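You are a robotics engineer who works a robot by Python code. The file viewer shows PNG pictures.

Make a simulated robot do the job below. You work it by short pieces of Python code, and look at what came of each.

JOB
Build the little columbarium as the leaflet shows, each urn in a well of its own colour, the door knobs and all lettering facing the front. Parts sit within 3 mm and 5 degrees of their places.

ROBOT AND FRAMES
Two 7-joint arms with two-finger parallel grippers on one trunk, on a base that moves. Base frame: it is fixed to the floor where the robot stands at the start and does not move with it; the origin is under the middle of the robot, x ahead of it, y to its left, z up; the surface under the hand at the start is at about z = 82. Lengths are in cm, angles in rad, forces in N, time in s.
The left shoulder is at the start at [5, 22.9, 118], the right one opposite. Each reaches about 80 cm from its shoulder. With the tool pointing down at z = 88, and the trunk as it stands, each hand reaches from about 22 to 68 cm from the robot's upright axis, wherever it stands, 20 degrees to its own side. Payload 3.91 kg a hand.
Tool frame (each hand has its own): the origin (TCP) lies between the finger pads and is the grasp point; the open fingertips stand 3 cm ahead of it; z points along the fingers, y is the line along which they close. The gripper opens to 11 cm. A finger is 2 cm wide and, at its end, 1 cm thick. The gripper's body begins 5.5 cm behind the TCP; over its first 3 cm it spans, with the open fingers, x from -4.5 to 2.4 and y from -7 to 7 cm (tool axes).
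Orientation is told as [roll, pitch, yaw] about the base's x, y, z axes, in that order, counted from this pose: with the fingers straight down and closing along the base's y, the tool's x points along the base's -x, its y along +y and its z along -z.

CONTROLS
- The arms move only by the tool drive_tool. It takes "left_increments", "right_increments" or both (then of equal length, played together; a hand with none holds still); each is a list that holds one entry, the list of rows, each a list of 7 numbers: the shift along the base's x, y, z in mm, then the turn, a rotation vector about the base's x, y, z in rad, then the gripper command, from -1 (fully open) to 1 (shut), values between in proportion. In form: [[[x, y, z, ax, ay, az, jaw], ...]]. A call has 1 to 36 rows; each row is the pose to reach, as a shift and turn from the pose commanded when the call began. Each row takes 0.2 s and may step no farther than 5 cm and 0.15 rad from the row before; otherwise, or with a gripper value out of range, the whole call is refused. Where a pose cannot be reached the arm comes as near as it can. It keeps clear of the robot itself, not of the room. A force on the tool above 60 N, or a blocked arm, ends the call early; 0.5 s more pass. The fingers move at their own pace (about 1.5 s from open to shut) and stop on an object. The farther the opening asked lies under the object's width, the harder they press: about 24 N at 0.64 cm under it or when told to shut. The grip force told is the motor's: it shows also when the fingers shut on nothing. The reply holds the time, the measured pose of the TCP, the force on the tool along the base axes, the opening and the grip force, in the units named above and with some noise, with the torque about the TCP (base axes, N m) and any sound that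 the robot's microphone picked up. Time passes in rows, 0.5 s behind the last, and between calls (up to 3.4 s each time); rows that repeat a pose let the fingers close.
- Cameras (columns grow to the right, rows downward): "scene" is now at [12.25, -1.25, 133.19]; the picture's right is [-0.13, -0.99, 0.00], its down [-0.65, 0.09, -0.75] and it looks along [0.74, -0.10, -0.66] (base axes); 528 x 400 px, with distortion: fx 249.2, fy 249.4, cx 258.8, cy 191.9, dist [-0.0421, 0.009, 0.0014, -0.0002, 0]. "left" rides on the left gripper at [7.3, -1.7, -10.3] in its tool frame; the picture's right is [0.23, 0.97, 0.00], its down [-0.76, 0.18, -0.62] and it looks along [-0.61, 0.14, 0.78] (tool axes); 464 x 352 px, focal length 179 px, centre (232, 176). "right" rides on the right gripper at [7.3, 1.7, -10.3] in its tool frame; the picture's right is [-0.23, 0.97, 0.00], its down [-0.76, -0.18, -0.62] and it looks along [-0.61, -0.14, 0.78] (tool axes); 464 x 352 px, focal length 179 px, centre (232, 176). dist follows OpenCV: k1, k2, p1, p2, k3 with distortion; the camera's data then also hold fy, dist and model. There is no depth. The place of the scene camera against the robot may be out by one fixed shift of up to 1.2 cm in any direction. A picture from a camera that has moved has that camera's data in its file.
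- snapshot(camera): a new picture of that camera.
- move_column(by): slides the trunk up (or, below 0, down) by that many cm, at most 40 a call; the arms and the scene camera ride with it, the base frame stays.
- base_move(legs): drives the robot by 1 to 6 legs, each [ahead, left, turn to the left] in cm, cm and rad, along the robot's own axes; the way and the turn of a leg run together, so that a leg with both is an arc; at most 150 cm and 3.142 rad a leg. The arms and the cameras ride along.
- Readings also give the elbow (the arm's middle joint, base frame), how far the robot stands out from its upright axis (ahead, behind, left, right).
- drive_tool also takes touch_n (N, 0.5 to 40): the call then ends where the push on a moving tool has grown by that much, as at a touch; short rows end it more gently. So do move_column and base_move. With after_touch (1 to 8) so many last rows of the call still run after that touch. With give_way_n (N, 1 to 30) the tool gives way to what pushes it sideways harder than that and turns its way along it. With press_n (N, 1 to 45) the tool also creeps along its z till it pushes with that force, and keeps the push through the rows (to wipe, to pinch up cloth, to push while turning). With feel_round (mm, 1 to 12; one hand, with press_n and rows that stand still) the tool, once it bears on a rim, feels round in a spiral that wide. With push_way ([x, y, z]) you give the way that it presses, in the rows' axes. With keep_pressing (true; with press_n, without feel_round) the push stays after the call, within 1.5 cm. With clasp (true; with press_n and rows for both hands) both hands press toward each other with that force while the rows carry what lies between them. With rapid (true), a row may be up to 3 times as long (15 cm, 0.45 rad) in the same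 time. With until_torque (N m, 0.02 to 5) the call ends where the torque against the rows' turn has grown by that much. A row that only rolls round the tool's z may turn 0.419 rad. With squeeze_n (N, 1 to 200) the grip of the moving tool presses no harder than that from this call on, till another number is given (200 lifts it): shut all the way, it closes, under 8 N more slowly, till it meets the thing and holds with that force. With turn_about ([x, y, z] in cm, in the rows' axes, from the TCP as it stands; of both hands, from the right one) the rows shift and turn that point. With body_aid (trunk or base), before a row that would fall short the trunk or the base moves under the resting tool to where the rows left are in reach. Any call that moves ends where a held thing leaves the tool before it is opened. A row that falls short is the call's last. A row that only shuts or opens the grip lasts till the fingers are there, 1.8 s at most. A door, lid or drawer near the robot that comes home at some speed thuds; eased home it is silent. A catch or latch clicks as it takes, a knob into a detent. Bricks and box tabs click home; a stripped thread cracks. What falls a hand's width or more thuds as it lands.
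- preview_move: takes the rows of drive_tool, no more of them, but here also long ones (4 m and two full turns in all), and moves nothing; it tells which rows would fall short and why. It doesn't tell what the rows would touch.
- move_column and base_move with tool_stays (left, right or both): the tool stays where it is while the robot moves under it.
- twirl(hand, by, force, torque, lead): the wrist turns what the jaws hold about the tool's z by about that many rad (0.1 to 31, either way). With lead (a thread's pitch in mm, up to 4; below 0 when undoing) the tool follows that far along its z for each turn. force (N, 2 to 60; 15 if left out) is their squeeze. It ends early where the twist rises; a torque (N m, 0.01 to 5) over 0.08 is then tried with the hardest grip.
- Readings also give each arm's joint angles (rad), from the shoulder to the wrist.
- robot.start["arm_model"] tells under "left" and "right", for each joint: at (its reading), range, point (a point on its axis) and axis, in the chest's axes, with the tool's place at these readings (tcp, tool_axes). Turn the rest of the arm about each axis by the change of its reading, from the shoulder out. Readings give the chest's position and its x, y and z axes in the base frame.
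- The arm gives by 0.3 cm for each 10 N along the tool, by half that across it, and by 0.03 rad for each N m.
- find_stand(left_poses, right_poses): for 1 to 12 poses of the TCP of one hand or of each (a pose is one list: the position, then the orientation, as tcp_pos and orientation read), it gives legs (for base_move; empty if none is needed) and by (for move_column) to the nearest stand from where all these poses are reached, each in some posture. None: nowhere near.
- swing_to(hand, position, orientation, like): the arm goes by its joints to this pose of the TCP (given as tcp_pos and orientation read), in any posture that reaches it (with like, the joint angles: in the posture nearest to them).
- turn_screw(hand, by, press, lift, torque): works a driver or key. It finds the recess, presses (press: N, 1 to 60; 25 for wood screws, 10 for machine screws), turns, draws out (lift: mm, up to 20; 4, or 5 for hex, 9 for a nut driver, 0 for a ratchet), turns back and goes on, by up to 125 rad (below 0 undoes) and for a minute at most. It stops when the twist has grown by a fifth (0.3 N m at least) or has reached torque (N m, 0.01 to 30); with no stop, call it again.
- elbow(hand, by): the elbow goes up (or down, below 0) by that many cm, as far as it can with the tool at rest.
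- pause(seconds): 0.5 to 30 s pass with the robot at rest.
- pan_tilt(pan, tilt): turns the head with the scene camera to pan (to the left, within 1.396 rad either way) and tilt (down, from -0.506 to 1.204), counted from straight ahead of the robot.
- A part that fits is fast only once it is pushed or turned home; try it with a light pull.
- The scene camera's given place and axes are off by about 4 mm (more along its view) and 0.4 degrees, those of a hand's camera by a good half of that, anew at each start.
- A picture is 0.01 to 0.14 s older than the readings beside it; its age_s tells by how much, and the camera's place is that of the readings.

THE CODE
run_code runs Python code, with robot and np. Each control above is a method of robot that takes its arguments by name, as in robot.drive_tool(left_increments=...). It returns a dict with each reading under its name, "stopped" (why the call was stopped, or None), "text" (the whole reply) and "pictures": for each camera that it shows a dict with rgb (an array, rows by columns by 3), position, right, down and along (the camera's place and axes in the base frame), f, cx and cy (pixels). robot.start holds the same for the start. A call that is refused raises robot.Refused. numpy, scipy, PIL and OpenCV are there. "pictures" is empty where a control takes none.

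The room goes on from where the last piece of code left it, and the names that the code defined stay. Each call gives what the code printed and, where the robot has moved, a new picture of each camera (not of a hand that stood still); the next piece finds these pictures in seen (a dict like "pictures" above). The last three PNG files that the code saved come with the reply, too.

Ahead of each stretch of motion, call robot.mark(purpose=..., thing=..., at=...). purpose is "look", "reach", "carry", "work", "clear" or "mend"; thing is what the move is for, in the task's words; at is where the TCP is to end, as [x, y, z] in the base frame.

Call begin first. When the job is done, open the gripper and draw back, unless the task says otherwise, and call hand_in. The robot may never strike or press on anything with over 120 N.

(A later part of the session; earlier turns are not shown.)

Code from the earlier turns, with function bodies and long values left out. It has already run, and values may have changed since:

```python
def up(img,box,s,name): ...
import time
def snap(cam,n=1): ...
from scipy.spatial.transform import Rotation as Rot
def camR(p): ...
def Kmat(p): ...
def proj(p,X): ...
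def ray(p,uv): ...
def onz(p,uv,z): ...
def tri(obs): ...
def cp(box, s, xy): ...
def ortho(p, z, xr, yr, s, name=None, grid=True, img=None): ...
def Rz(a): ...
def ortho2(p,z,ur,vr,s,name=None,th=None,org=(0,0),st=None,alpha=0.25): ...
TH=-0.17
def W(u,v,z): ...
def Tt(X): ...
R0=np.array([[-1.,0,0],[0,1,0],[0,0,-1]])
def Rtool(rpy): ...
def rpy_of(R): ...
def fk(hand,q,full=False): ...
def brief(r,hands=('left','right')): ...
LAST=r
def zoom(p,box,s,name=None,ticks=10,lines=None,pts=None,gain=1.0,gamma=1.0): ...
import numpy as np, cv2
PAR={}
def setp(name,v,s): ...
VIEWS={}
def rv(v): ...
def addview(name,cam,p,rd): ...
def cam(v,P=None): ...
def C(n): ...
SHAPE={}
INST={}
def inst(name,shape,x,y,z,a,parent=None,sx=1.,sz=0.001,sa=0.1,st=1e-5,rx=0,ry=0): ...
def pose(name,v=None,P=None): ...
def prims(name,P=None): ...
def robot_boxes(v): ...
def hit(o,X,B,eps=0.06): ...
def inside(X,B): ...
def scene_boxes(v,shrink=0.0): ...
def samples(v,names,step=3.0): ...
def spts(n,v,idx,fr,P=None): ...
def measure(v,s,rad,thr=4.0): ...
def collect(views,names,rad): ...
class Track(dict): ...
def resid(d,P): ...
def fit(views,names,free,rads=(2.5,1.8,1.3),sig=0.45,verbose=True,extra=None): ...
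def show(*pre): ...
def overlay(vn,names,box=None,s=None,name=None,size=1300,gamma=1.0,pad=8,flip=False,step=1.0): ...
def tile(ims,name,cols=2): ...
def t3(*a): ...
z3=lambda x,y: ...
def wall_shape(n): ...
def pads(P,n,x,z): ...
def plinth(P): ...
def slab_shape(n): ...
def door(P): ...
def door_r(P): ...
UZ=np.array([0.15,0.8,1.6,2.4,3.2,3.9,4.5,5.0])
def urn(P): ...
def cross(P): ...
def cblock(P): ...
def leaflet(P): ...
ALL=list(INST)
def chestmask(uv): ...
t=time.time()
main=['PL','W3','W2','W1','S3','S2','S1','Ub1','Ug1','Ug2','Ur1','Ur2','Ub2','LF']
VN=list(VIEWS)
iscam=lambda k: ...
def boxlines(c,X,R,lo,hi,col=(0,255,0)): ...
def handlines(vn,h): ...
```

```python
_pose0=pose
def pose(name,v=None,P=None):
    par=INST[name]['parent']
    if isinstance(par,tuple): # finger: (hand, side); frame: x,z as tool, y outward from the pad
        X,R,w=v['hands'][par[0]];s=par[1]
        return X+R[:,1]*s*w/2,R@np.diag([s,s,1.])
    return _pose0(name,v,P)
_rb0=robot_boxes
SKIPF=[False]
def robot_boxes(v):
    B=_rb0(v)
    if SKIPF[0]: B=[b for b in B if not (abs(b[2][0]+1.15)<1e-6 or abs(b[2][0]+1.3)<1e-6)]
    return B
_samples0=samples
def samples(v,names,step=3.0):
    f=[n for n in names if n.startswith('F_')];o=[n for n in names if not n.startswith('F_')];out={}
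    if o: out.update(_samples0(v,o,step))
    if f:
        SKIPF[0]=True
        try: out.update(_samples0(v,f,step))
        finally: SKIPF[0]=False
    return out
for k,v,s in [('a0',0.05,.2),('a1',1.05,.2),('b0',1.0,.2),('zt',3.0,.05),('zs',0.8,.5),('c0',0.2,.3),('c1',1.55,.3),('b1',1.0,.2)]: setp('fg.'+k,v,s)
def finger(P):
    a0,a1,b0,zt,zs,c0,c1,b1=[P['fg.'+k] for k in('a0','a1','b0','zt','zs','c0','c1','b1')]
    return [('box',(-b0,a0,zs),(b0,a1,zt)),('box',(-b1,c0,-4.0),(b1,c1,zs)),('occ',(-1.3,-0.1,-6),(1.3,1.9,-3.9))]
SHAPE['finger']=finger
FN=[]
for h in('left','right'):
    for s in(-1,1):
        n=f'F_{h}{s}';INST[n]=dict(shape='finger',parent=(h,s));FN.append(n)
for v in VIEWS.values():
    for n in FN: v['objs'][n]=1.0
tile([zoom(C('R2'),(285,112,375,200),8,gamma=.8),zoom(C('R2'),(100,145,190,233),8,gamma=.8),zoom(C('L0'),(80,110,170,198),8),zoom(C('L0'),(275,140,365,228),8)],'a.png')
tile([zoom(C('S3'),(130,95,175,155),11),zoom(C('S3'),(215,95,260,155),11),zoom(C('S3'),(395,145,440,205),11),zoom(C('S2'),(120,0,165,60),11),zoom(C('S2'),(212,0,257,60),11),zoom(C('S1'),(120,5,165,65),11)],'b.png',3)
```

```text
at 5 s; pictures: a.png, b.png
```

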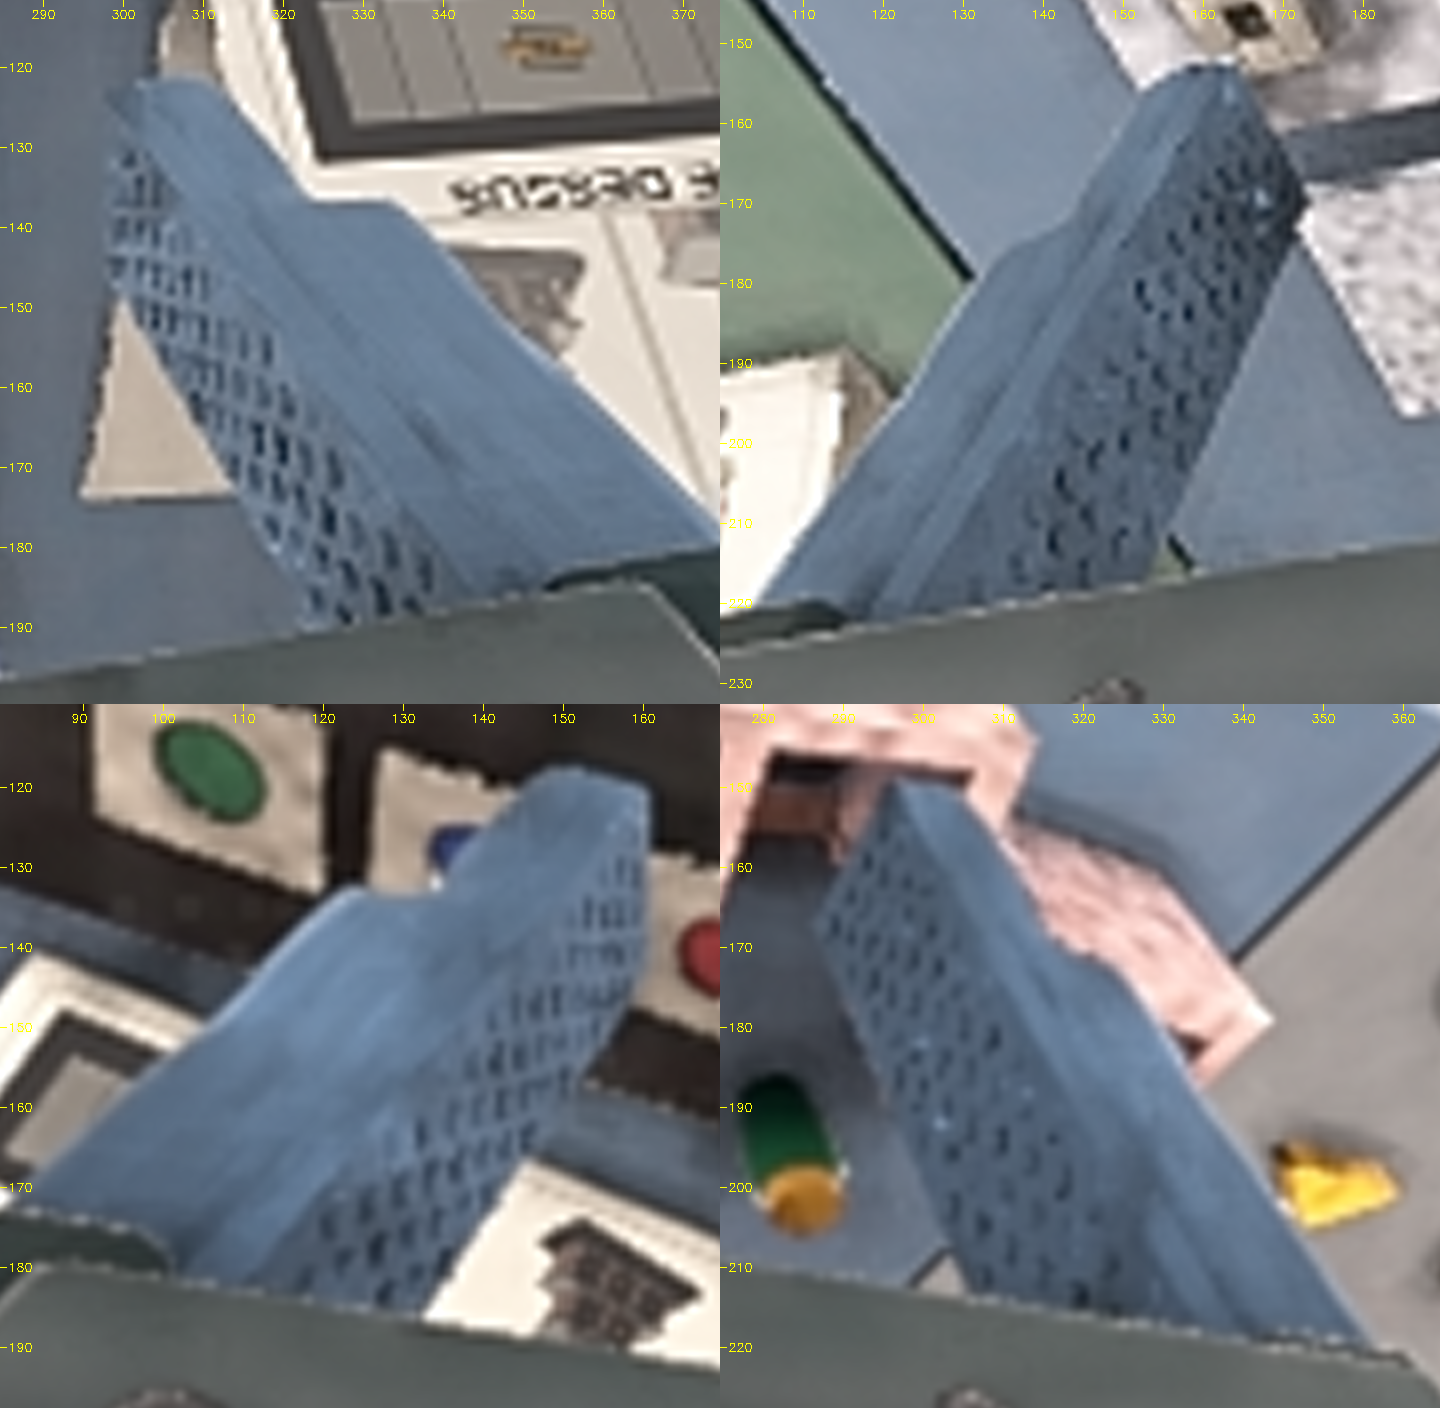

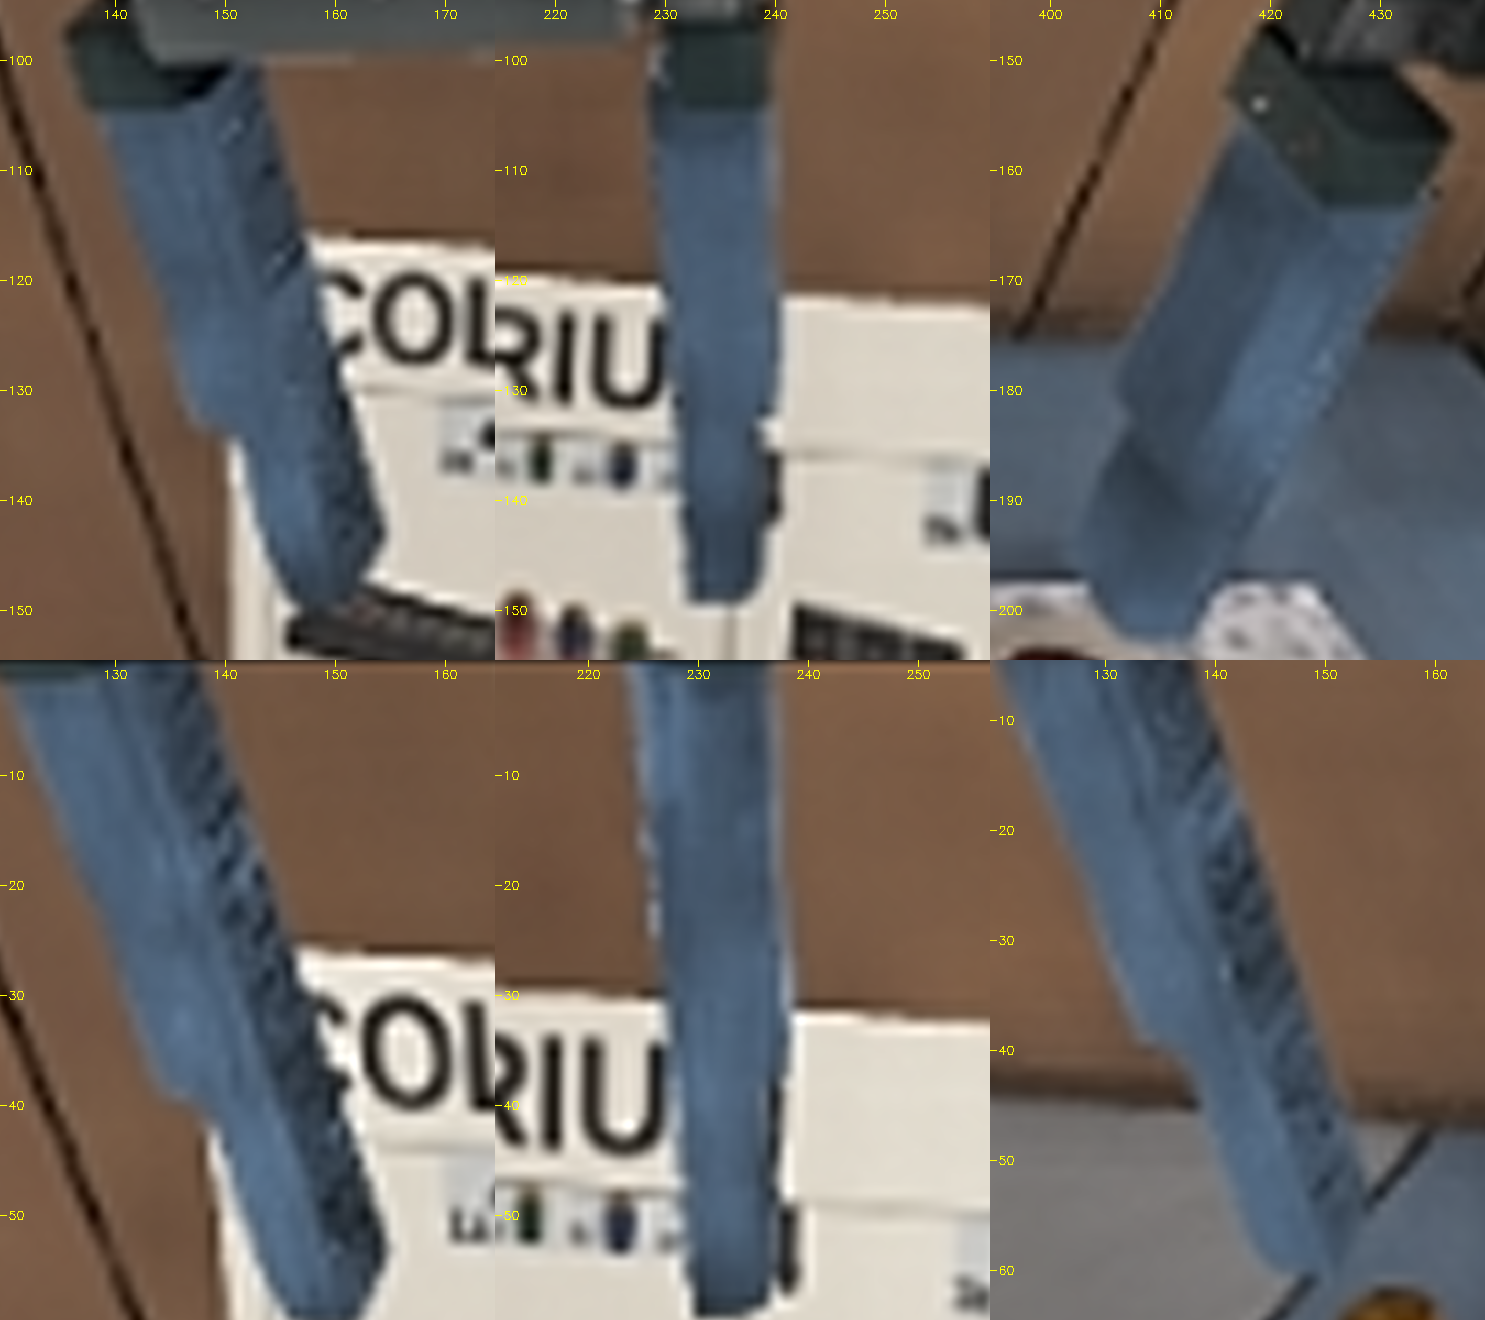

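```python
for c in('scene','left','right'): setp(c+'.bias',0,0.3)
_measure0=measure
def measure(v,s,rad,thr=4.0):
    _measure0(v,s,rad,thr)
    g=v['img'].mean(2)
    I=[cv2.remap(g,(s['m']+k*s['nn'])[:,:1].astype(np.float32),(s['m']+k*s['nn'])[:,1:].astype(np.float32),cv2.INTER_LINEAR,borderMode=cv2.BORDER_REPLICATE)[:,0] for k in(-1.5,1.5)]
    s['pol']=(I[1]-I[0])/(I[1]+I[0]+1e-3)
def resid(d,P):
    vn,n,s=d;v=VIEWS[vn]
    return ((proj(cam(v,P),spts(n,v,s['idx'],s['fr'],P))-s['m'])*s['nn']).sum(1)-P[v['cam']+'.bias']*s['pol']
def finger(P):
    a0,a1,b0,zt,zs,c0,c1,b1=[P['fg.'+k] for k in('a0','a1','b0','zt','zs','c0','c1','b1')]
    return [('box',(-b0,a0,zs),(b0,a1,zt)),('box',(-b1,a0,-3.5),(b1,c1,zs)),('occ',(-1.3,-0.1,-6),(1.3,1.9,-3.4))]
SHAPE['finger']=finger
t=time.time()
fit(VN,main+FN,lambda k:True,rads=(3,2,1.4))
print(time.time()-t)
show('scene','left','right','table','fg','w','pad','pl','sl','urn','PL','W3')
tile([overlay('R2',FN,(100,112,375,233),5),overlay('L0',FN,(80,110,365,228),5)],'a.png',1)
overlay('S3',FN,(125,90,520,210),4,'b.png')
```

```text
n 10399 median |r| 0.19 px
45.69826054573059
scene r0=-0.0001(0.0005) p0=-0.450(0.206) r1=-0.0015(0.0005) p1=0.174(0.112) r2=-0.0011(0.0004) p2=0.0669(0.1306) s0=0.601(0.115) s1=0.165(0.206) s2=0.405(0.136) bias=0.0301(0.0296)
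left r0=0.0039(0.0007) p0=0.0135(0.0225) r1=-0.0044(0.0006) p1=0.200(0.038) r2=-0.0025(0.0005) p2=-0.0026(0.0445) bias=0.424(0.048)
right r0=-0.0019(0.0007) p0=0.103(0.023) r1=-0.0004(0.0006) p1=0.0113(0.0382) r2=-0.0006(0.0006) p2=-0.220(0.045) bias=0.0666(0.0525)
table z=82.355(0.054)
fg a0=0.0674(0.0048) a1=1.006(0.009) b0=0.975(0.006) zt=3.035(0.047) zs=0.392(0.053) c0=0.200(0.300) c1=1.478(0.007) b1=0.981(0.005)
w p=7.396(0.007) td=1.385(0.013) te=1.360(0.008) D=8.181(0.011) tb=0.973(0.012) H=8.290(0.016) sd=1.623(0.032) sh=0.556(0.040) lip=0.275(0.019) gw=0.724(0.021) gd=0.382(0.022)
pad w=5.937(0.015) d=5.512(0.021) h=0.564(0.015) r=1.543(0.007) wx=-0.0084(0.0133)
pl L=29.811(0.023) D=15.542(0.016) H=2.498(0.021) px=0.944(0.013)
sl D=9.408(0.017) T=0.905(0.015) e=1.406(0.022) px=0.290(0.017) bw=3.240(0.032) bh=1.674(0.028) hw=1.128(0.062) bx=0.296(0.030)
urn r0=1.500(0.017) r1=1.475(0.048) r2=1.654(0.024) r3=1.672(0.017) r4=1.711(0.017) r5=1.765(0.022) r6=1.658(0.017) r7=1.581(0.022) H=6.260(0.023) lr=1.411(0.009) lh=0.895(0.024)
PL x=62.807(0.020) y=2.279(0.012) a=-0.0200(0.0007)
W3 x=85.106(0.035) y=36.977(0.025) a=1.602(0.001)
at 5 s; pictures: a.png, b.png
```

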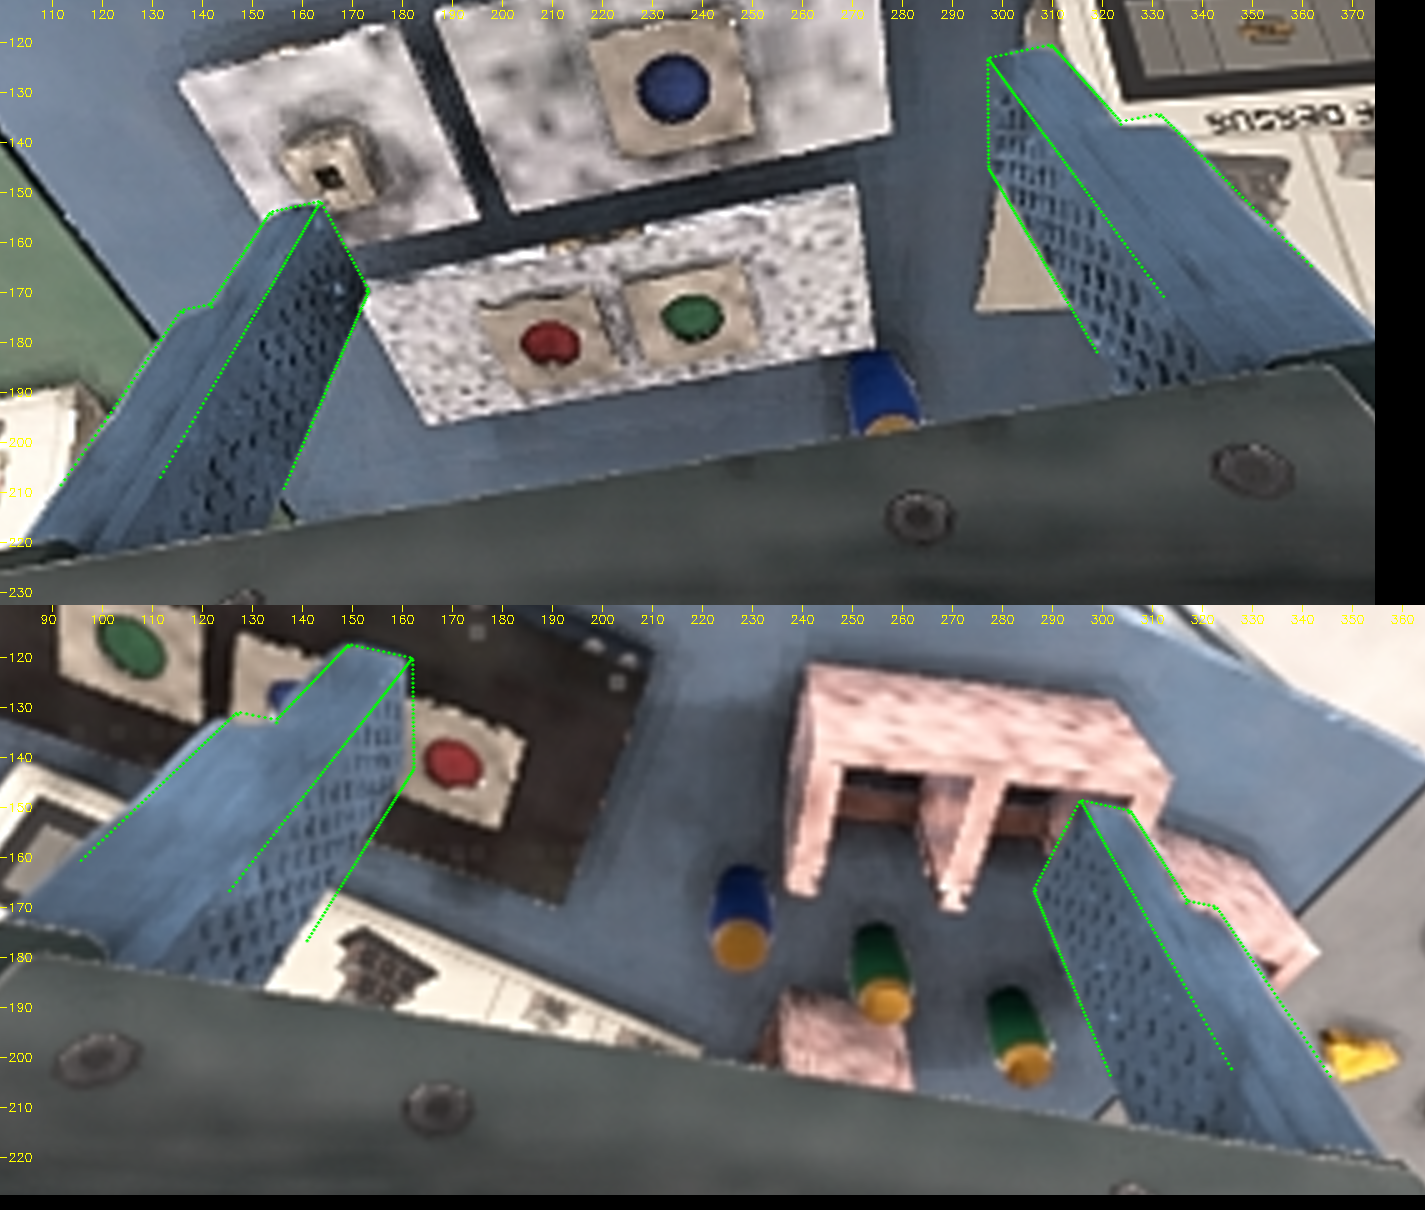

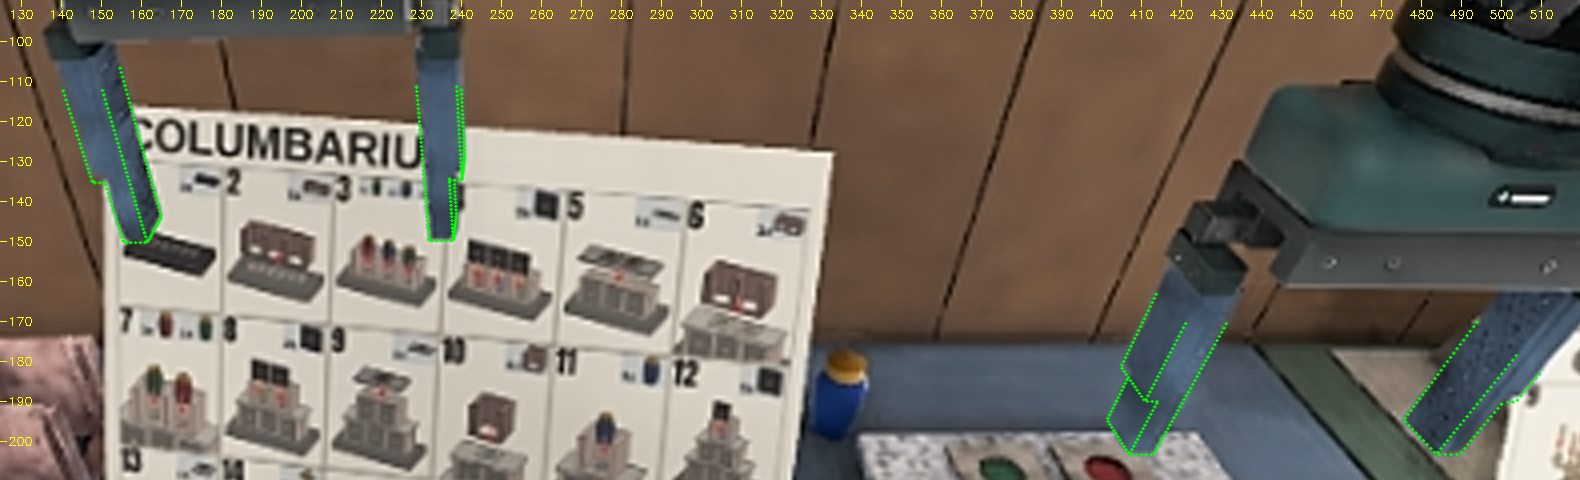

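```python
lib2=r'''
from scipy.spatial.transform import Slerp
RT=Rz(TH)
def ori(yaw,pitch=0.,roll=0.):
    # pitch>0: fingers lean forward (away from the camera side)
    return Rz(yaw)@rv([0,-pitch,0])@rv([roll,0,0])@R0
def jaw(w): return float(np.clip(1-w/5.5,-1,1))
CMD={};JAW={'left':-1.,'right':-1.}
def meas(h,r=None):
    r=r or LAST; return Tt(r[h+'_tcp_pos']),RT.T@Rtool(r[h+'_orientation'])
def rvec(R): return Rot.from_matrix(R).as_rotvec()
def path(h,wps,vmax=3.6,wmax=0.125,blend=3.0,start=None,acc=1.3,hold=0,j0=None):
    """wps: list of (pos,R or None,width or None). Gives rows as (pos,R,jaw) on a rounded path with easing."""
    X0,Rs=start or CMD[h];Ps=[np.array(X0,float)];Rr=[Rs];Js=[JAW[h] if j0 is None else j0]
    for w in wps:
        Ps.append(np.array(w[0],float) if w[0] is not None else Ps[-1]);Rr.append(w[1] if len(w)>1 and w[1] is not None else Rr[-1]);Js.append(jaw(w[2]) if len(w)>2 and w[2] is not None else Js[-1])
    k=vmax/wmax
    seg=[max(np.linalg.norm(Ps[i+1]-Ps[i]),k*np.linalg.norm(rvec(Rr[i+1]@Rr[i].T)),1e-3) for i in range(len(Ps)-1)]
    s=np.r_[0,np.cumsum(seg)];L=s[-1];ds=min(0.05,L/50);u=np.linspace(0,L,int(L/ds)+1);ds=u[1]-u[0]
    Pd=np.stack([np.interp(u,s,np.array(Ps)[:,i]) for i in range(3)],1);Jd=np.interp(u,s,Js)
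    Q=Slerp(s,Rot.from_matrix(np.array(Rr)))(u).as_quat()
    for i in range(1,len(Q)):
        if Q[i]@Q[i-1]<0: Q[i]=-Q[i]
    if len(wps)>1 and blend>0:
        m=int(min(blend,seg[0]*0.95,seg[-1]*0.95)/ds)
        if m>0:
            ker=np.bartlett(2*m+1);ker/=ker.sum()
            def sm(A):
                E=np.vstack([2*A[0]-A[m:0:-1],A,2*A[-1]-A[-2:-m-2:-1]]);return np.stack([np.convolve(E[:,i],ker,'valid') for i in range(A.shape[1])],1)
            Pd=sm(Pd);Q=sm(Q)
    a=min(acc,vmax);ta=vmax/a
    if L<vmax*ta: ta=np.sqrt(L/a);T=2*ta;vm=a*ta
    else: T=L/vmax+ta;vm=vmax
    n=max(1,int(np.ceil(T)));t=np.arange(1,n+1)*T/n
    d=np.where(t<ta,.5*a*t*t,np.where(t>T-ta,L-.5*a*(T-t)**2,.5*a*ta*ta+vm*(t-ta)))
    rows=[(np.array([np.interp(x,u,Pd[:,i]) for i in range(3)]),Rot.from_quat([np.interp(x,u,Q[:,i]) for i in range(4)]).as_matrix(),float(np.interp(x,u,Jd))) for x in d]
    rows[-1]=(Ps[-1],Rr[-1],Js[-1])
    return rows+[rows[-1]]*hold
def inc(h,rows):
    X0,Rs=CMD[h];out=[];prev=np.zeros(3)
    for X,R,j in rows:
        v=RT@rvec(R@Rs.T);n=np.linalg.norm(v)
        if n>1e-6:
            alt=v*(1-2*np.pi/n)
            if np.linalg.norm(alt-prev)<np.linalg.norm(v-prev): v=alt
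        prev=v;out.append([float(x) for x in np.r_[RT@(X-X0)*10,v,j]])
    return [out]
def pad(plan):
    n=max(len(r) for r in plan.values());return {h:r+[r[-1]]*(n-len(r)) for h,r in plan.items()}
def preview(**plan):
    plan=pad(plan);r=robot.preview_move(**{h+'_increments':inc(h,rows) for h,rows in plan.items()});print('preview:',r['text']);return r
def go(plan,quiet=False,**kw):
    global LAST
    plan=pad(plan);r=robot.drive_tool(**{h+'_increments':inc(h,rows) for h,rows in plan.items()},**kw);LAST=r
    for h,rows in plan.items():
        X,R=meas(h);JAW[h]=rows[-1][2]
        if r['stopped'] or any(k in kw for k in('press_n','give_way_n')): CMD[h]=(X,R)
        else: CMD[h]=rows[-1][:2]
        if not quiet: print(h,'rows',len(rows),'err pos',np.round(X-rows[-1][0],3).tolist(),'rot',np.round(rvec(R@rows[-1][1].T),4).tolist())
    if not quiet: brief(r,list(plan))
    return r
def mark(purpose,thing,X): robot.mark(purpose=purpose,thing=thing,at=[float(x) for x in RT@np.array(X,float)])
def handboxes(h,w):
    B=[]
    for s in(-1,1):
        a,b=sorted([s*w/2,s*(w/2+1.0)]);B.append(('tip',(-1,a,0.4),(1,b,3.03)))
        a,b=sorted([s*w/2,s*(w/2+1.5)]);B.append(('finger',(-1,a,-5.5),(1,b,0.4)))
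    cy=-2 if h=='left' else 2
    return B+[('body',(-4.5,-7,-9.5),(2.4,7,-5.5)),('wrist',(-4.5,-4.5,-24),(4.5,4.5,-9.5)),('cam',(2.4,cy-2.3,-14.5),(10.5,cy+2.3,-8.5))]
def boxpts(lo,hi,ds=0.6):
    g=[np.linspace(lo[i],hi[i],max(2,int((hi[i]-lo[i])/ds)+2)) for i in range(3)];G=np.stack(np.meshgrid(*g,indexing='ij'),-1).reshape(-1,3)
    return G[np.any((np.abs(G-lo)<1e-9)|(np.abs(G-hi)<1e-9),1)]
def sdf(X,t,R,lo,hi,cyl=False):
    l=(X-t)@R;c=(lo+hi)/2;e=(hi-lo)/2;q=np.abs(l-c)-e
    if cyl: q=np.c_[np.linalg.norm(l[:,:2]-c[:2],axis=1)-e[0],q[:,2]]
    return np.linalg.norm(np.maximum(q,0),axis=1)+np.minimum(q.max(1),0)
WORLD=[]
def clearance(h,rows,held=None,skip=(),w=None,lim=3.0,other=None):
    parts={};res={}
    obs={n:[(*pose(n),np.array(lo,float),np.array(hi,float),k in('cyl','cocc')) for k,lo,hi in prims(n) if k in('box','occ','cyl','cocc')] for n in WORLD if n not in skip}
    obs['table']=[(np.zeros(3),np.eye(3),np.array([44.7,-120,78.]),np.array([107,120,PAR['table.z']]),False)]
    oh='left' if h=='right' else 'right'
    for i,(X,R,j) in enumerate(rows):
        ww=w if w is not None else 5.5*(1-j);P=[(k,X+boxpts(np.array(lo,float),np.array(hi,float))@R.T) for k,lo,hi in handboxes(h,ww)]
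        Xo,Ro=(other[min(i,len(other)-1)][:2] if other else CMD[oh]);obs['otherhand']=[(Xo,Ro,np.array(lo,float),np.array(hi,float),False) for k,lo,hi in handboxes(oh,11)]
        if held:
            t,Rr=pose(held,dict(hands={h:(X,R,ww)}))
            P.append(('held',np.vstack([t+boxpts(np.array(lo,float),np.array(hi,float))@Rr.T for k,lo,hi in prims(held) if k in('box','cyl','cocc')])))
        for k,Q in P:
            c=Q.mean(0,keepdims=True);rad=np.linalg.norm(Q-c,axis=1).max()
            for n,B in obs.items():
                for b in B:
                    if sdf(c,*b)[0]-rad>lim: continue
                    d=sdf(Q,*b).min()
                    if d<res.get((k,n),(lim,))[0]: res[(k,n)]=(round(float(d),2),i)
    print('clearance',h,len(rows),'rows:',sorted(res.items(),key=lambda x:x[1]))
def look(tag,cams=('scene','left','right'),n=2,objs=None):
    out=[]
    for c in cams:
        p,_=snap(c,n);nm=c[0].upper()+'_'+tag;v=addview(nm,c,p,LAST);v['objs']={k:1.0 for k in (objs or WORLD+HELD)+FN};out.append(nm)
        if c=='scene': v['mask']=lambda uv:(uv[:,1]>358)&(np.abs(uv[:,0]-280)<60)
    return out
HELD=[]
'''
open('lib2.py','w').write(lib2); exec(lib2)
# first guesses for doors and cross
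for i,(x,y) in enumerate([(51.85,-25.3),(51.8,-33.6),(55.9,-25.3),(55.85,-33.6),(59.9,-25.3),(59.85,-33.6)]): inst(f'D{i}','door_r',x,y,8.0,0,'table',sz=0.5,sa=0.03,st=(1e-5,0.04))
setp('cb.w',4.2,.5);setp('cb.h',1.9,.5);inst('CR','cross',57.2,-47.9,8.7,0,'table',sz=1,sa=0.05,st=0.02);inst('CB','cblock',57.2,-47.9,0,0,'table')
DN=[f'D{i}' for i in range(6)]
fit(VN,DN+['CR','CB'],lambda k:k.split('.')[0] in DN+['CR','CB','dr','cr','cb'],rads=(2.5,2,1.5,1.2))
show('dr','cr','cb','CR','CB',*DN)
tile([overlay('S3',DN+['CR','CB'],(365,285,528,375),5),overlay('S0',DN+['CR','CB'],(335,190,480,255),5.5,gamma=.7),overlay('R2',DN+['CR','CB'],(55,0,270,80),3.8),overlay('R0',DN+['CR','CB'],(95,110,245,185),5.4,gamma=.7)],'a.png')
WORLD=list(ALL)
for h in('left','right'): CMD[h]=meas(h)
t3_,R3_=pose('W3');a3=PAR['W3.a']
G3=t3_+R3_@np.array([0.85,0,0]);print(G3,a3)
rows=path('left',[([G3[0]-2,G3[1]-2,108],ori(a3*0.9)),([G3[0],G3[1],98.5],ori(a3))])
clearance('left',rows);preview(left=rows)
rows2=path('left',[([G3[0],G3[1],89.8],None)],start=rows[-1][:2]);clearance('left',rows2);preview(left=rows+rows2)
```

```text
n 1515 median |r| 0.26 px
dr W=6.655(0.023) T=0.584(0.009)
cr t=0.960(0.018) A=4.417(0.091) az=2.377(0.059) at=0.773(0.074)
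cb w=3.959(0.027) h=1.674(0.039)
CR x=57.211(0.026) y=-47.789(0.040) z=8.854(0.053) a=-0.0495(0.0145) rx=0.0174(0.0098) ry=0.0159(0.0061)
CB x=57.179(0.021) y=-47.686(0.032) a=0.0037(0.0106)
D0 x=52.086(0.023) y=-25.077(0.036) z=7.848(0.050) a=-0.0133(0.0053) ry=0.0733(0.0125)
D1 x=52.067(0.021) y=-33.994(0.034) z=7.864(0.047) a=-0.0007(0.0037) ry=0.0049(0.0070)
D2 x=56.081(0.029) y=-25.104(0.034) z=7.850(0.053) a=-0.0066(0.0056) ry=0.0061(0.0092)
D3 x=55.941(0.011) y=-33.841(0.029) z=8.161(0.031) a=0.0050(0.0035) ry=-0.0060(0.0060)
D4 x=60.107(0.017) y=-25.092(0.032) z=7.816(0.038) a=-0.0014(0.0048) ry=-0.0036(0.0096)
D5 x=59.699(0.015) y=-33.397(0.042) z=8.527(0.041) a=0.0091(0.0042) ry=0.0022(0.0082)
[85.08 37.83 82.35] 1.601761631203404
clearance left 18 rows: []
preview: every row is in reach
clearance left 6 rows: [(('cam', 'LF'), (0.24, 5)), (('tip', 'W3'), (1.11, 5)), (('finger', 'W3'), (1.11, 5))]
preview: every row is in reach
at 5 s; pictures: scene, a.png
```

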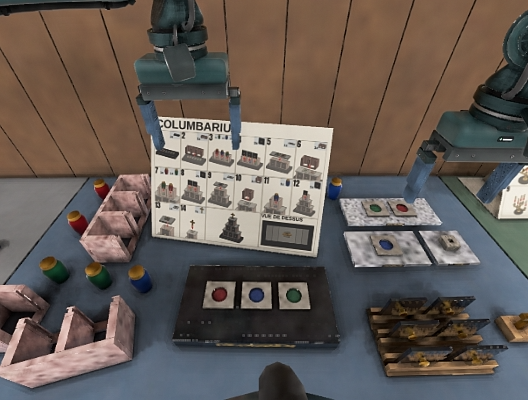

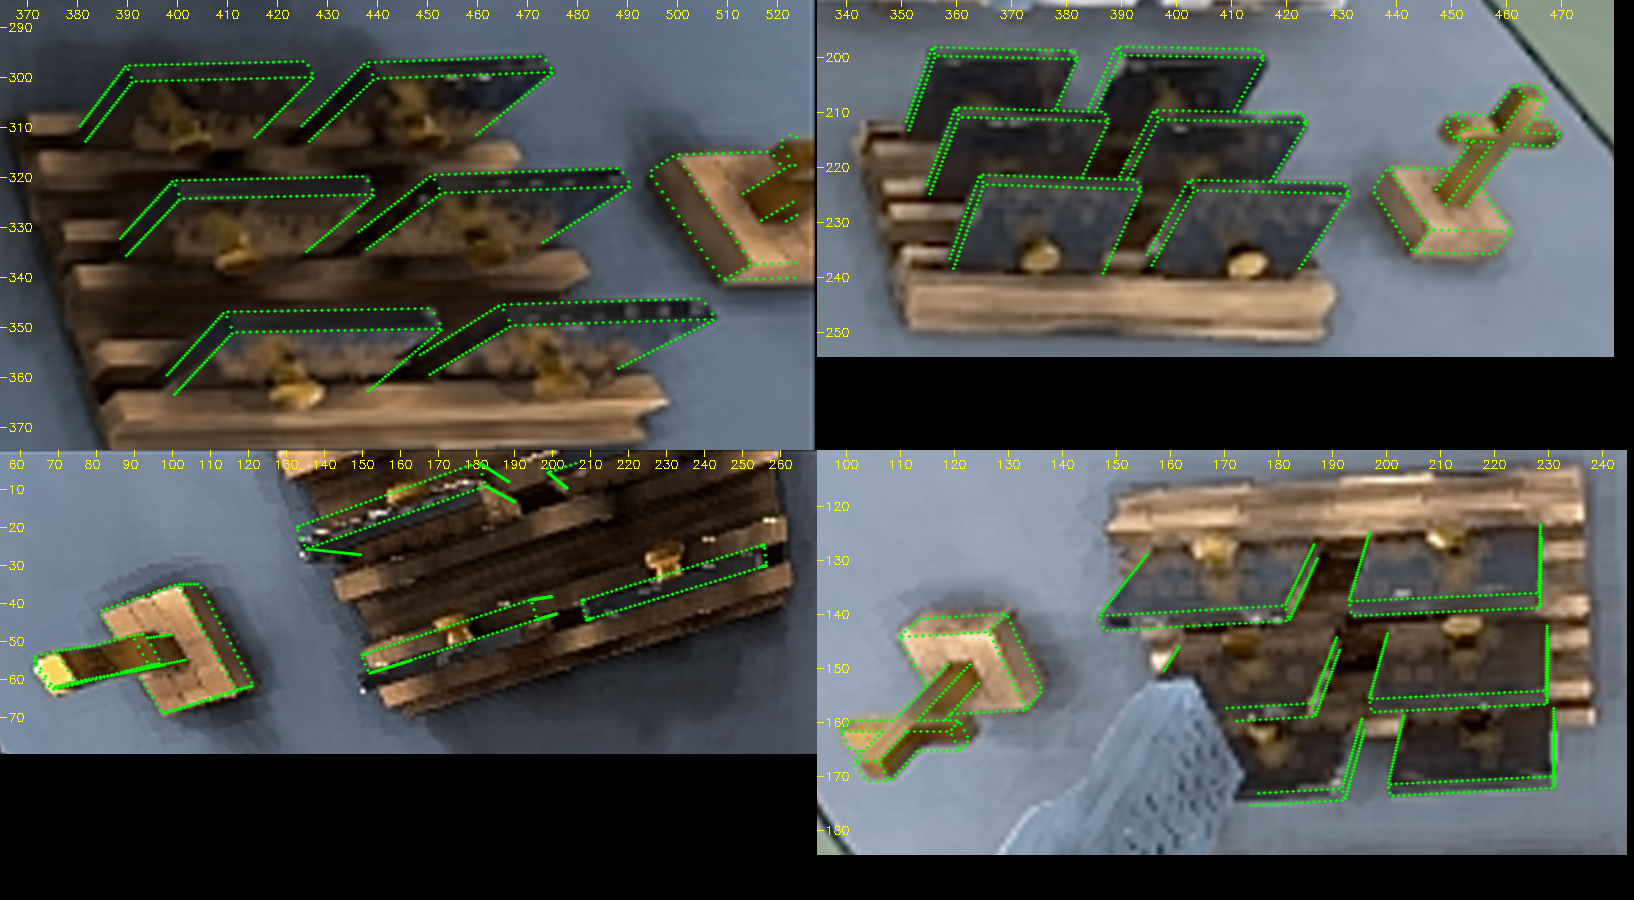

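```python
mark('reach','three-niche wall',[G3[0],G3[1],90.5])
go({'left':rows})
V4=look('a',('scene','left'))
overlay('L_a',WORLD,(0,0,464,240),3.3,'a.png',step=2)
overlay('S_a',WORLD,(30,40,230,270),5,'b.png',step=2)
```

```text
left rows 18 err pos [0.061, 0.104, -0.17] rot [-0.005, -0.0002, -0.0008]
t=8.6 stopped=None
 left T=[85.14 37.93 98.33] rpy=[-0.0, 0.005, 1.601] F=[-0.2, 0.2, -0.3] M=[-0.02, -0.01, 0.02] w=10.99 gf=0.0
    q=[1.84, 0.726, -2.142, 1.072, -1.196, 1.335, -1.292] elbowT=[ 56.4  43.5 123.8]
 chestT=[ 27.26   1.32 118.2 ]
 left joints allow a turn about the tool's z of: [1.745, -4.363]
at 9 s; pictures: scene, left, a.png, b.png
```

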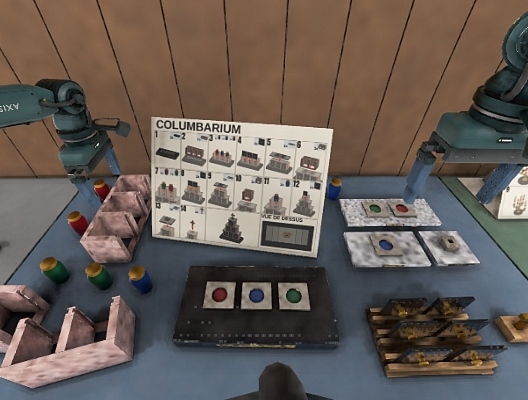

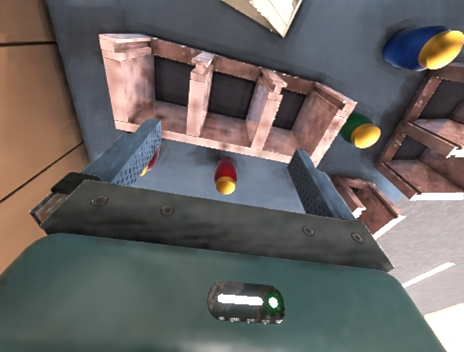

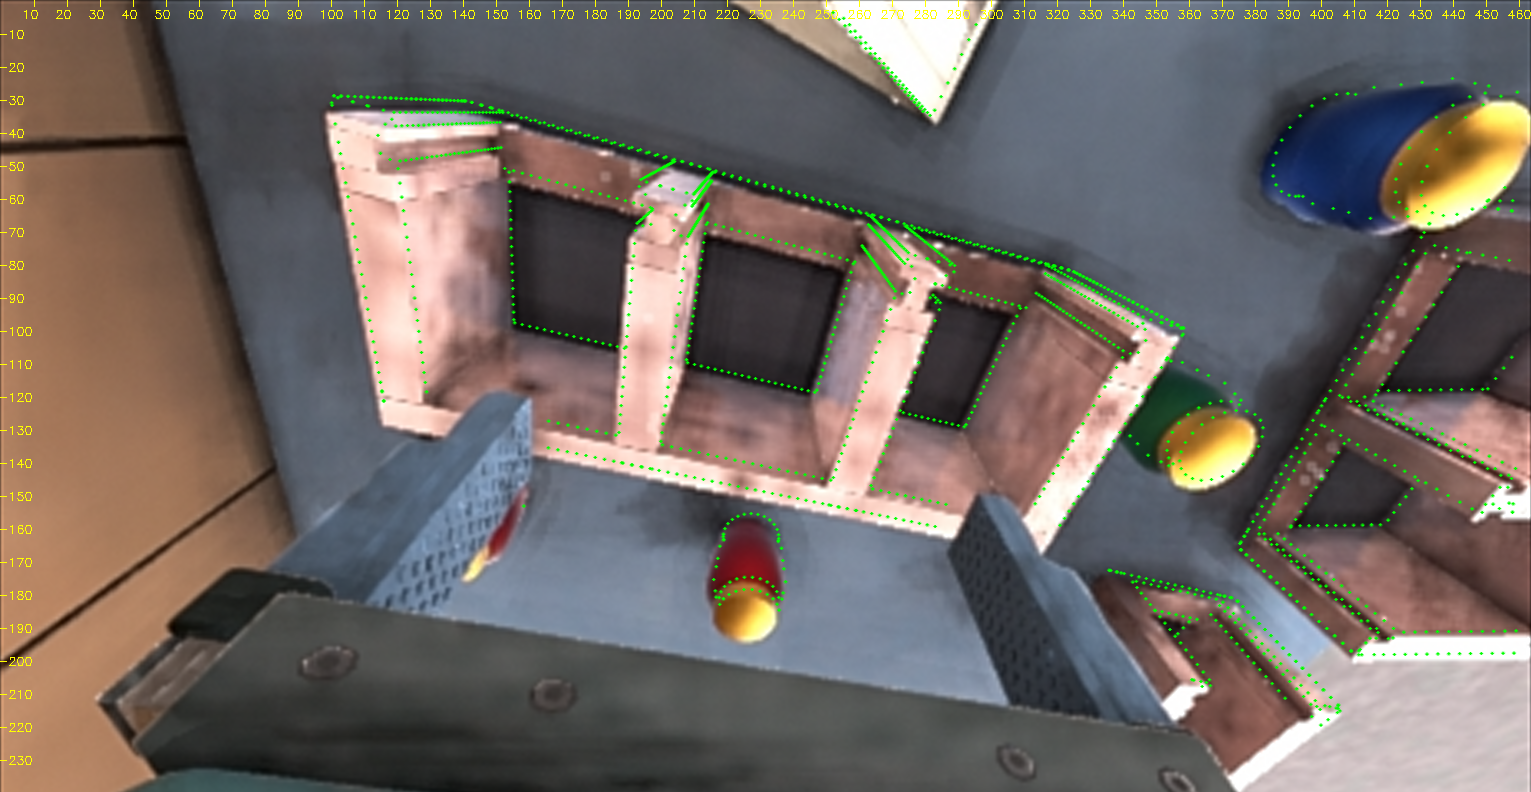

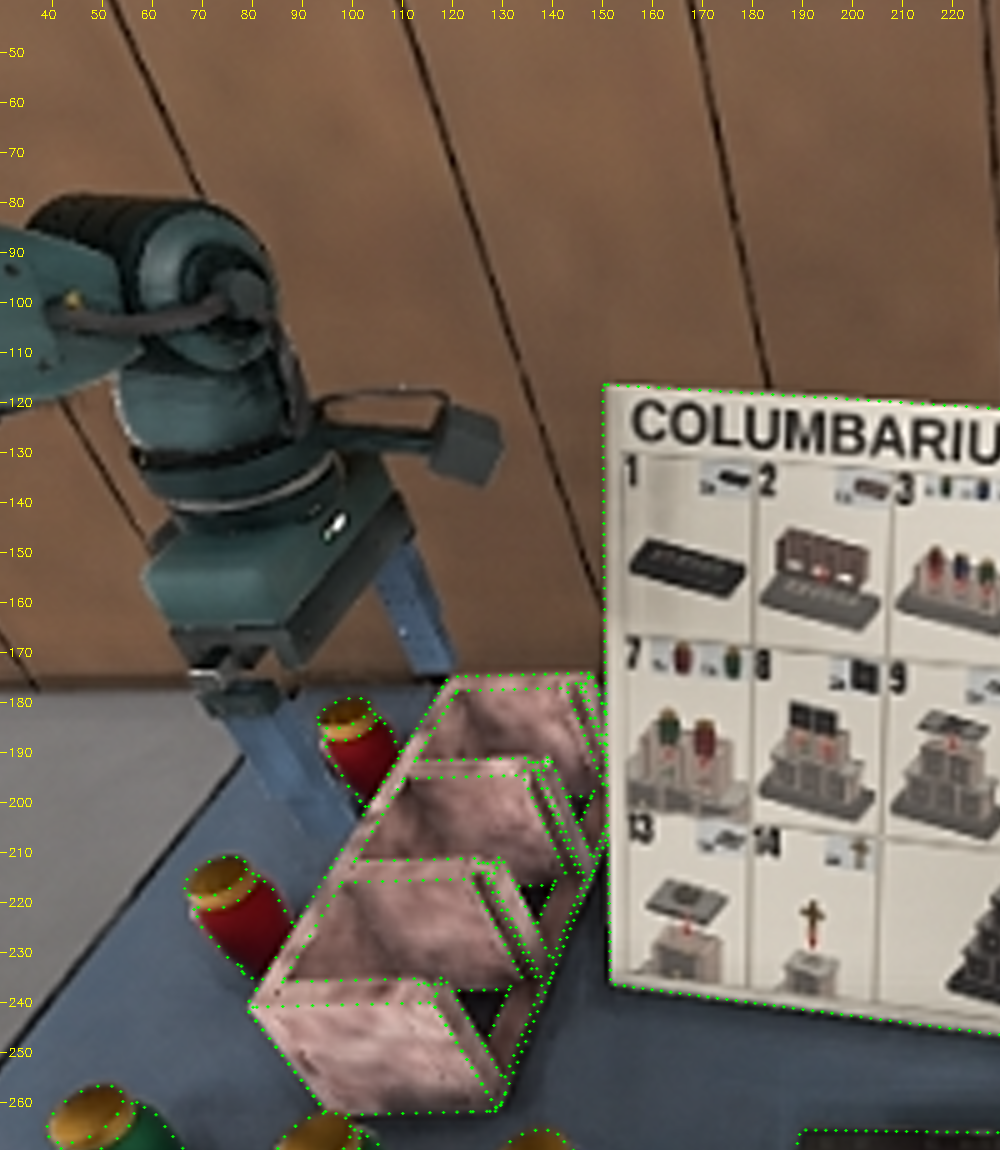

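```python
np.set_printoptions(precision=3,suppress=True,linewidth=170)
for n,v in VIEWS.items():
    if v['cam']=='scene': print(n,v['pos'],v['chest'][0],rvec(v['R']@VIEWS['S3']['R'].T))
    else:
        X,R,w=v['hands'][v['cam']];print(n,(v['pos']-X)@R,(v['R']@R).ravel())
    for h in('left','right'):
        X,R=fk(h,v['q'][h]);print('    fk',h,v['chest'][0]+v['chest'][1]@X-v['hands'][h][0],rvec(v['chest'][1]@R@v['hands'][h][1].T))
print(np.abs(VIEWS['S_a']['img']-VIEWS['S3']['img'])[260:360,160:520].mean())
VN=list(VIEWS)
fit(['L_a'],main,lambda k:k.startswith('left.p') or k.startswith('left.r'),rads=(6,5,3,2))
show('left')
fit(VN,main,lambda k:True,rads=(4,3,2,1.4))
show('scene','left','right','table','w','pad','pl','sl','urn','PL','W3','L_a','L0','L2')
overlay('L_a',WORLD+FN,(0,0,464,240),3.3,'a.png',step=2)
```

```text
S0 [ 12.285   0.841 133.19 ] [ -0.008   0.049 118.01 ] [0.    0.033 0.029]
    fk left [ 0.001  0.101 -0.048] [ 0.002  0.002 -0.   ]
    fk right [-0.002  0.104 -0.074] [ 0.001 -0.001 -0.   ]
L0 [  7.413  -1.695 -10.273] [ 0.227  0.974  0.    -0.762  0.178 -0.623 -0.606  0.141  0.783]
    fk left [ 0.001  0.101 -0.048] [ 0.002  0.002 -0.   ]
    fk right [-0.002  0.104 -0.074] [ 0.001 -0.001 -0.   ]
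R0 [  7.22    1.68  -10.073] [-0.228  0.974 -0.001 -0.76  -0.179 -0.624 -0.608 -0.141  0.781]
    fk left [ 0.001  0.101 -0.048] [ 0.002  0.002 -0.   ]
    fk right [-0.002  0.104 -0.074] [ 0.001 -0.001 -0.   ]
S1 [ 10.615   1.822 130.96 ] [ -0.008   0.049 118.01 ] [0.257 0.117 0.133]
    fk left [ 0.001  0.101 -0.048] [ 0.002  0.002 -0.   ]
    fk right [-0.002  0.104 -0.074] [ 0.001 -0.001 -0.   ]
S2 [ 37.957   1.3   130.96 ] [ 27.272   1.485 118.   ] [0.258 0.    0.   ]
    fk left [ 0.119  0.139 -0.078] [0.003 0.001 0.003]
    fk right [ 0.029  0.255 -0.044] [ 0.001 -0.001 -0.   ]
S3 [ 39.54    1.298 133.19 ] [ 27.272   1.485 118.   ] [0. 0. 0.]
    fk left [ 0.119  0.139 -0.078] [0.003 0.001 0.003]
    fk right [ 0.029  0.255 -0.044] [ 0.001 -0.001 -0.   ]
L2 [  7.436  -1.667 -10.232] [ 0.229  0.973 -0.004 -0.763  0.177 -0.622 -0.605  0.146  0.783]
    fk left [ 0.119  0.139 -0.078] [0.003 0.001 0.003]
    fk right [ 0.029  0.255 -0.044] [ 0.001 -0.001 -0.   ]
R2 [  7.267   1.839 -10.06 ] [-0.227  0.974 -0.    -0.762 -0.178 -0.623 -0.607 -0.141  0.782]
    fk left [ 0.119  0.139 -0.078] [0.003 0.001 0.003]
    fk right [ 0.029  0.255 -0.044] [ 0.001 -0.001 -0.   ]
S_a [ 39.542   1.288 133.35 ] [ 27.259   1.321 118.2  ] [-0.  0. -0.]
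    fk left [ 0.039 -0.135  0.04 ] [ 0.001 -0.001 -0.001]
    fk right [-0.016  0.067 -0.008] [-0.002  0.    -0.   ]
L_a [  7.295  -1.564 -10.504] [ 0.228  0.974  0.002 -0.761  0.179 -0.624 -0.608  0.14   0.782]
    fk left [ 0.039 -0.135  0.04 ] [ 0.001 -0.001 -0.001]
    fk right [-0.016  0.067 -0.008] [-0.002  0.    -0.   ]
4.6296096
n 1263 median |r| 0.23 px
left r0=0.0033(0.0007) p0=0.232(0.012) r1=-0.0022(0.0004) p1=-0.0596(0.0161) r2=-0.0041(0.0003) p2=-0.119(0.009) bias=0.424(0.048)
n 12495 median |r| 0.17 px
scene r0=-0.0002(0.0004) p0=-0.302(0.215) r1=0.0004(0.0006) p1=0.211(0.107) r2=-0.0015(0.0006) p2=0.246(0.134) s0=0.312(0.122) s1=0.315(0.209) s2=0.430(0.180) bias=0.0178(0.0250)
left r0=0.0025(0.0007) p0=0.258(0.038) r1=-0.0034(0.0007) p1=0.0662(0.0872) r2=-0.0028(0.0007) p2=0.0800(0.1105) bias=0.451(0.040)
right r0=-0.0009(0.0013) p0=0.209(0.069) r1=0.0002(0.0011) p1=-0.262(0.099) r2=0.0000(0.0009) p2=-0.193(0.117) bias=0.0505(0.0524)
table z=82.133(0.137)
w p=7.407(0.007) td=1.382(0.008) te=1.369(0.006) D=8.180(0.009) tb=0.971(0.009) H=8.360(0.013) sd=1.595(0.012) sh=0.636(0.021) lip=0.274(0.008) gw=0.724(0.010) gd=0.380(0.014)
pad w=5.939(0.014) d=5.540(0.019) h=0.600(0.014) r=1.543(0.007) wx=0.0022(0.0119)
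pl L=29.873(0.029) D=15.550(0.018) H=2.501(0.020) px=0.909(0.013)
sl D=9.417(0.016) T=0.909(0.014) e=1.383(0.022) px=0.247(0.016) bw=3.247(0.029) bh=1.667(0.025) hw=1.118(0.057) bx=0.276(0.027)
urn r0=1.532(0.012) r1=1.499(0.037) r2=1.658(0.017) r3=1.694(0.013) r4=1.735(0.014) r5=1.794(0.016) r6=1.675(0.015) r7=1.617(0.016) H=6.280(0.016) lr=1.429(0.006) lh=0.911(0.018)
PL x=62.677(0.038) y=2.384(0.037) a=-0.0206(0.0009)
W3 x=84.994(0.038) y=37.158(0.035) a=1.603(0.001)
L_a dr0=-0.0001(0.0005) dp0=0.0130(0.0296) dr1=0.0002(0.0005) dp1=-0.0334(0.0267) dr2=-0.0007(0.0004) dp2=0.0264(0.0253)
L0 dr0=0.0000(0.0005) dp0=0.0385(0.0262) dr1=-0.0007(0.0005) dp1=0.0111(0.0250) dr2=-0.0012(0.0004) dp2=-0.0070(0.0243)
L2 dr0=0.0001(0.0005) dp0=-0.0435(0.0261) dr1=0.0004(0.0004) dp1=0.0243(0.0249) dr2=0.0019(0.0004) dp2=-0.0184(0.0217)
at 9 s; pictures: a.png
```

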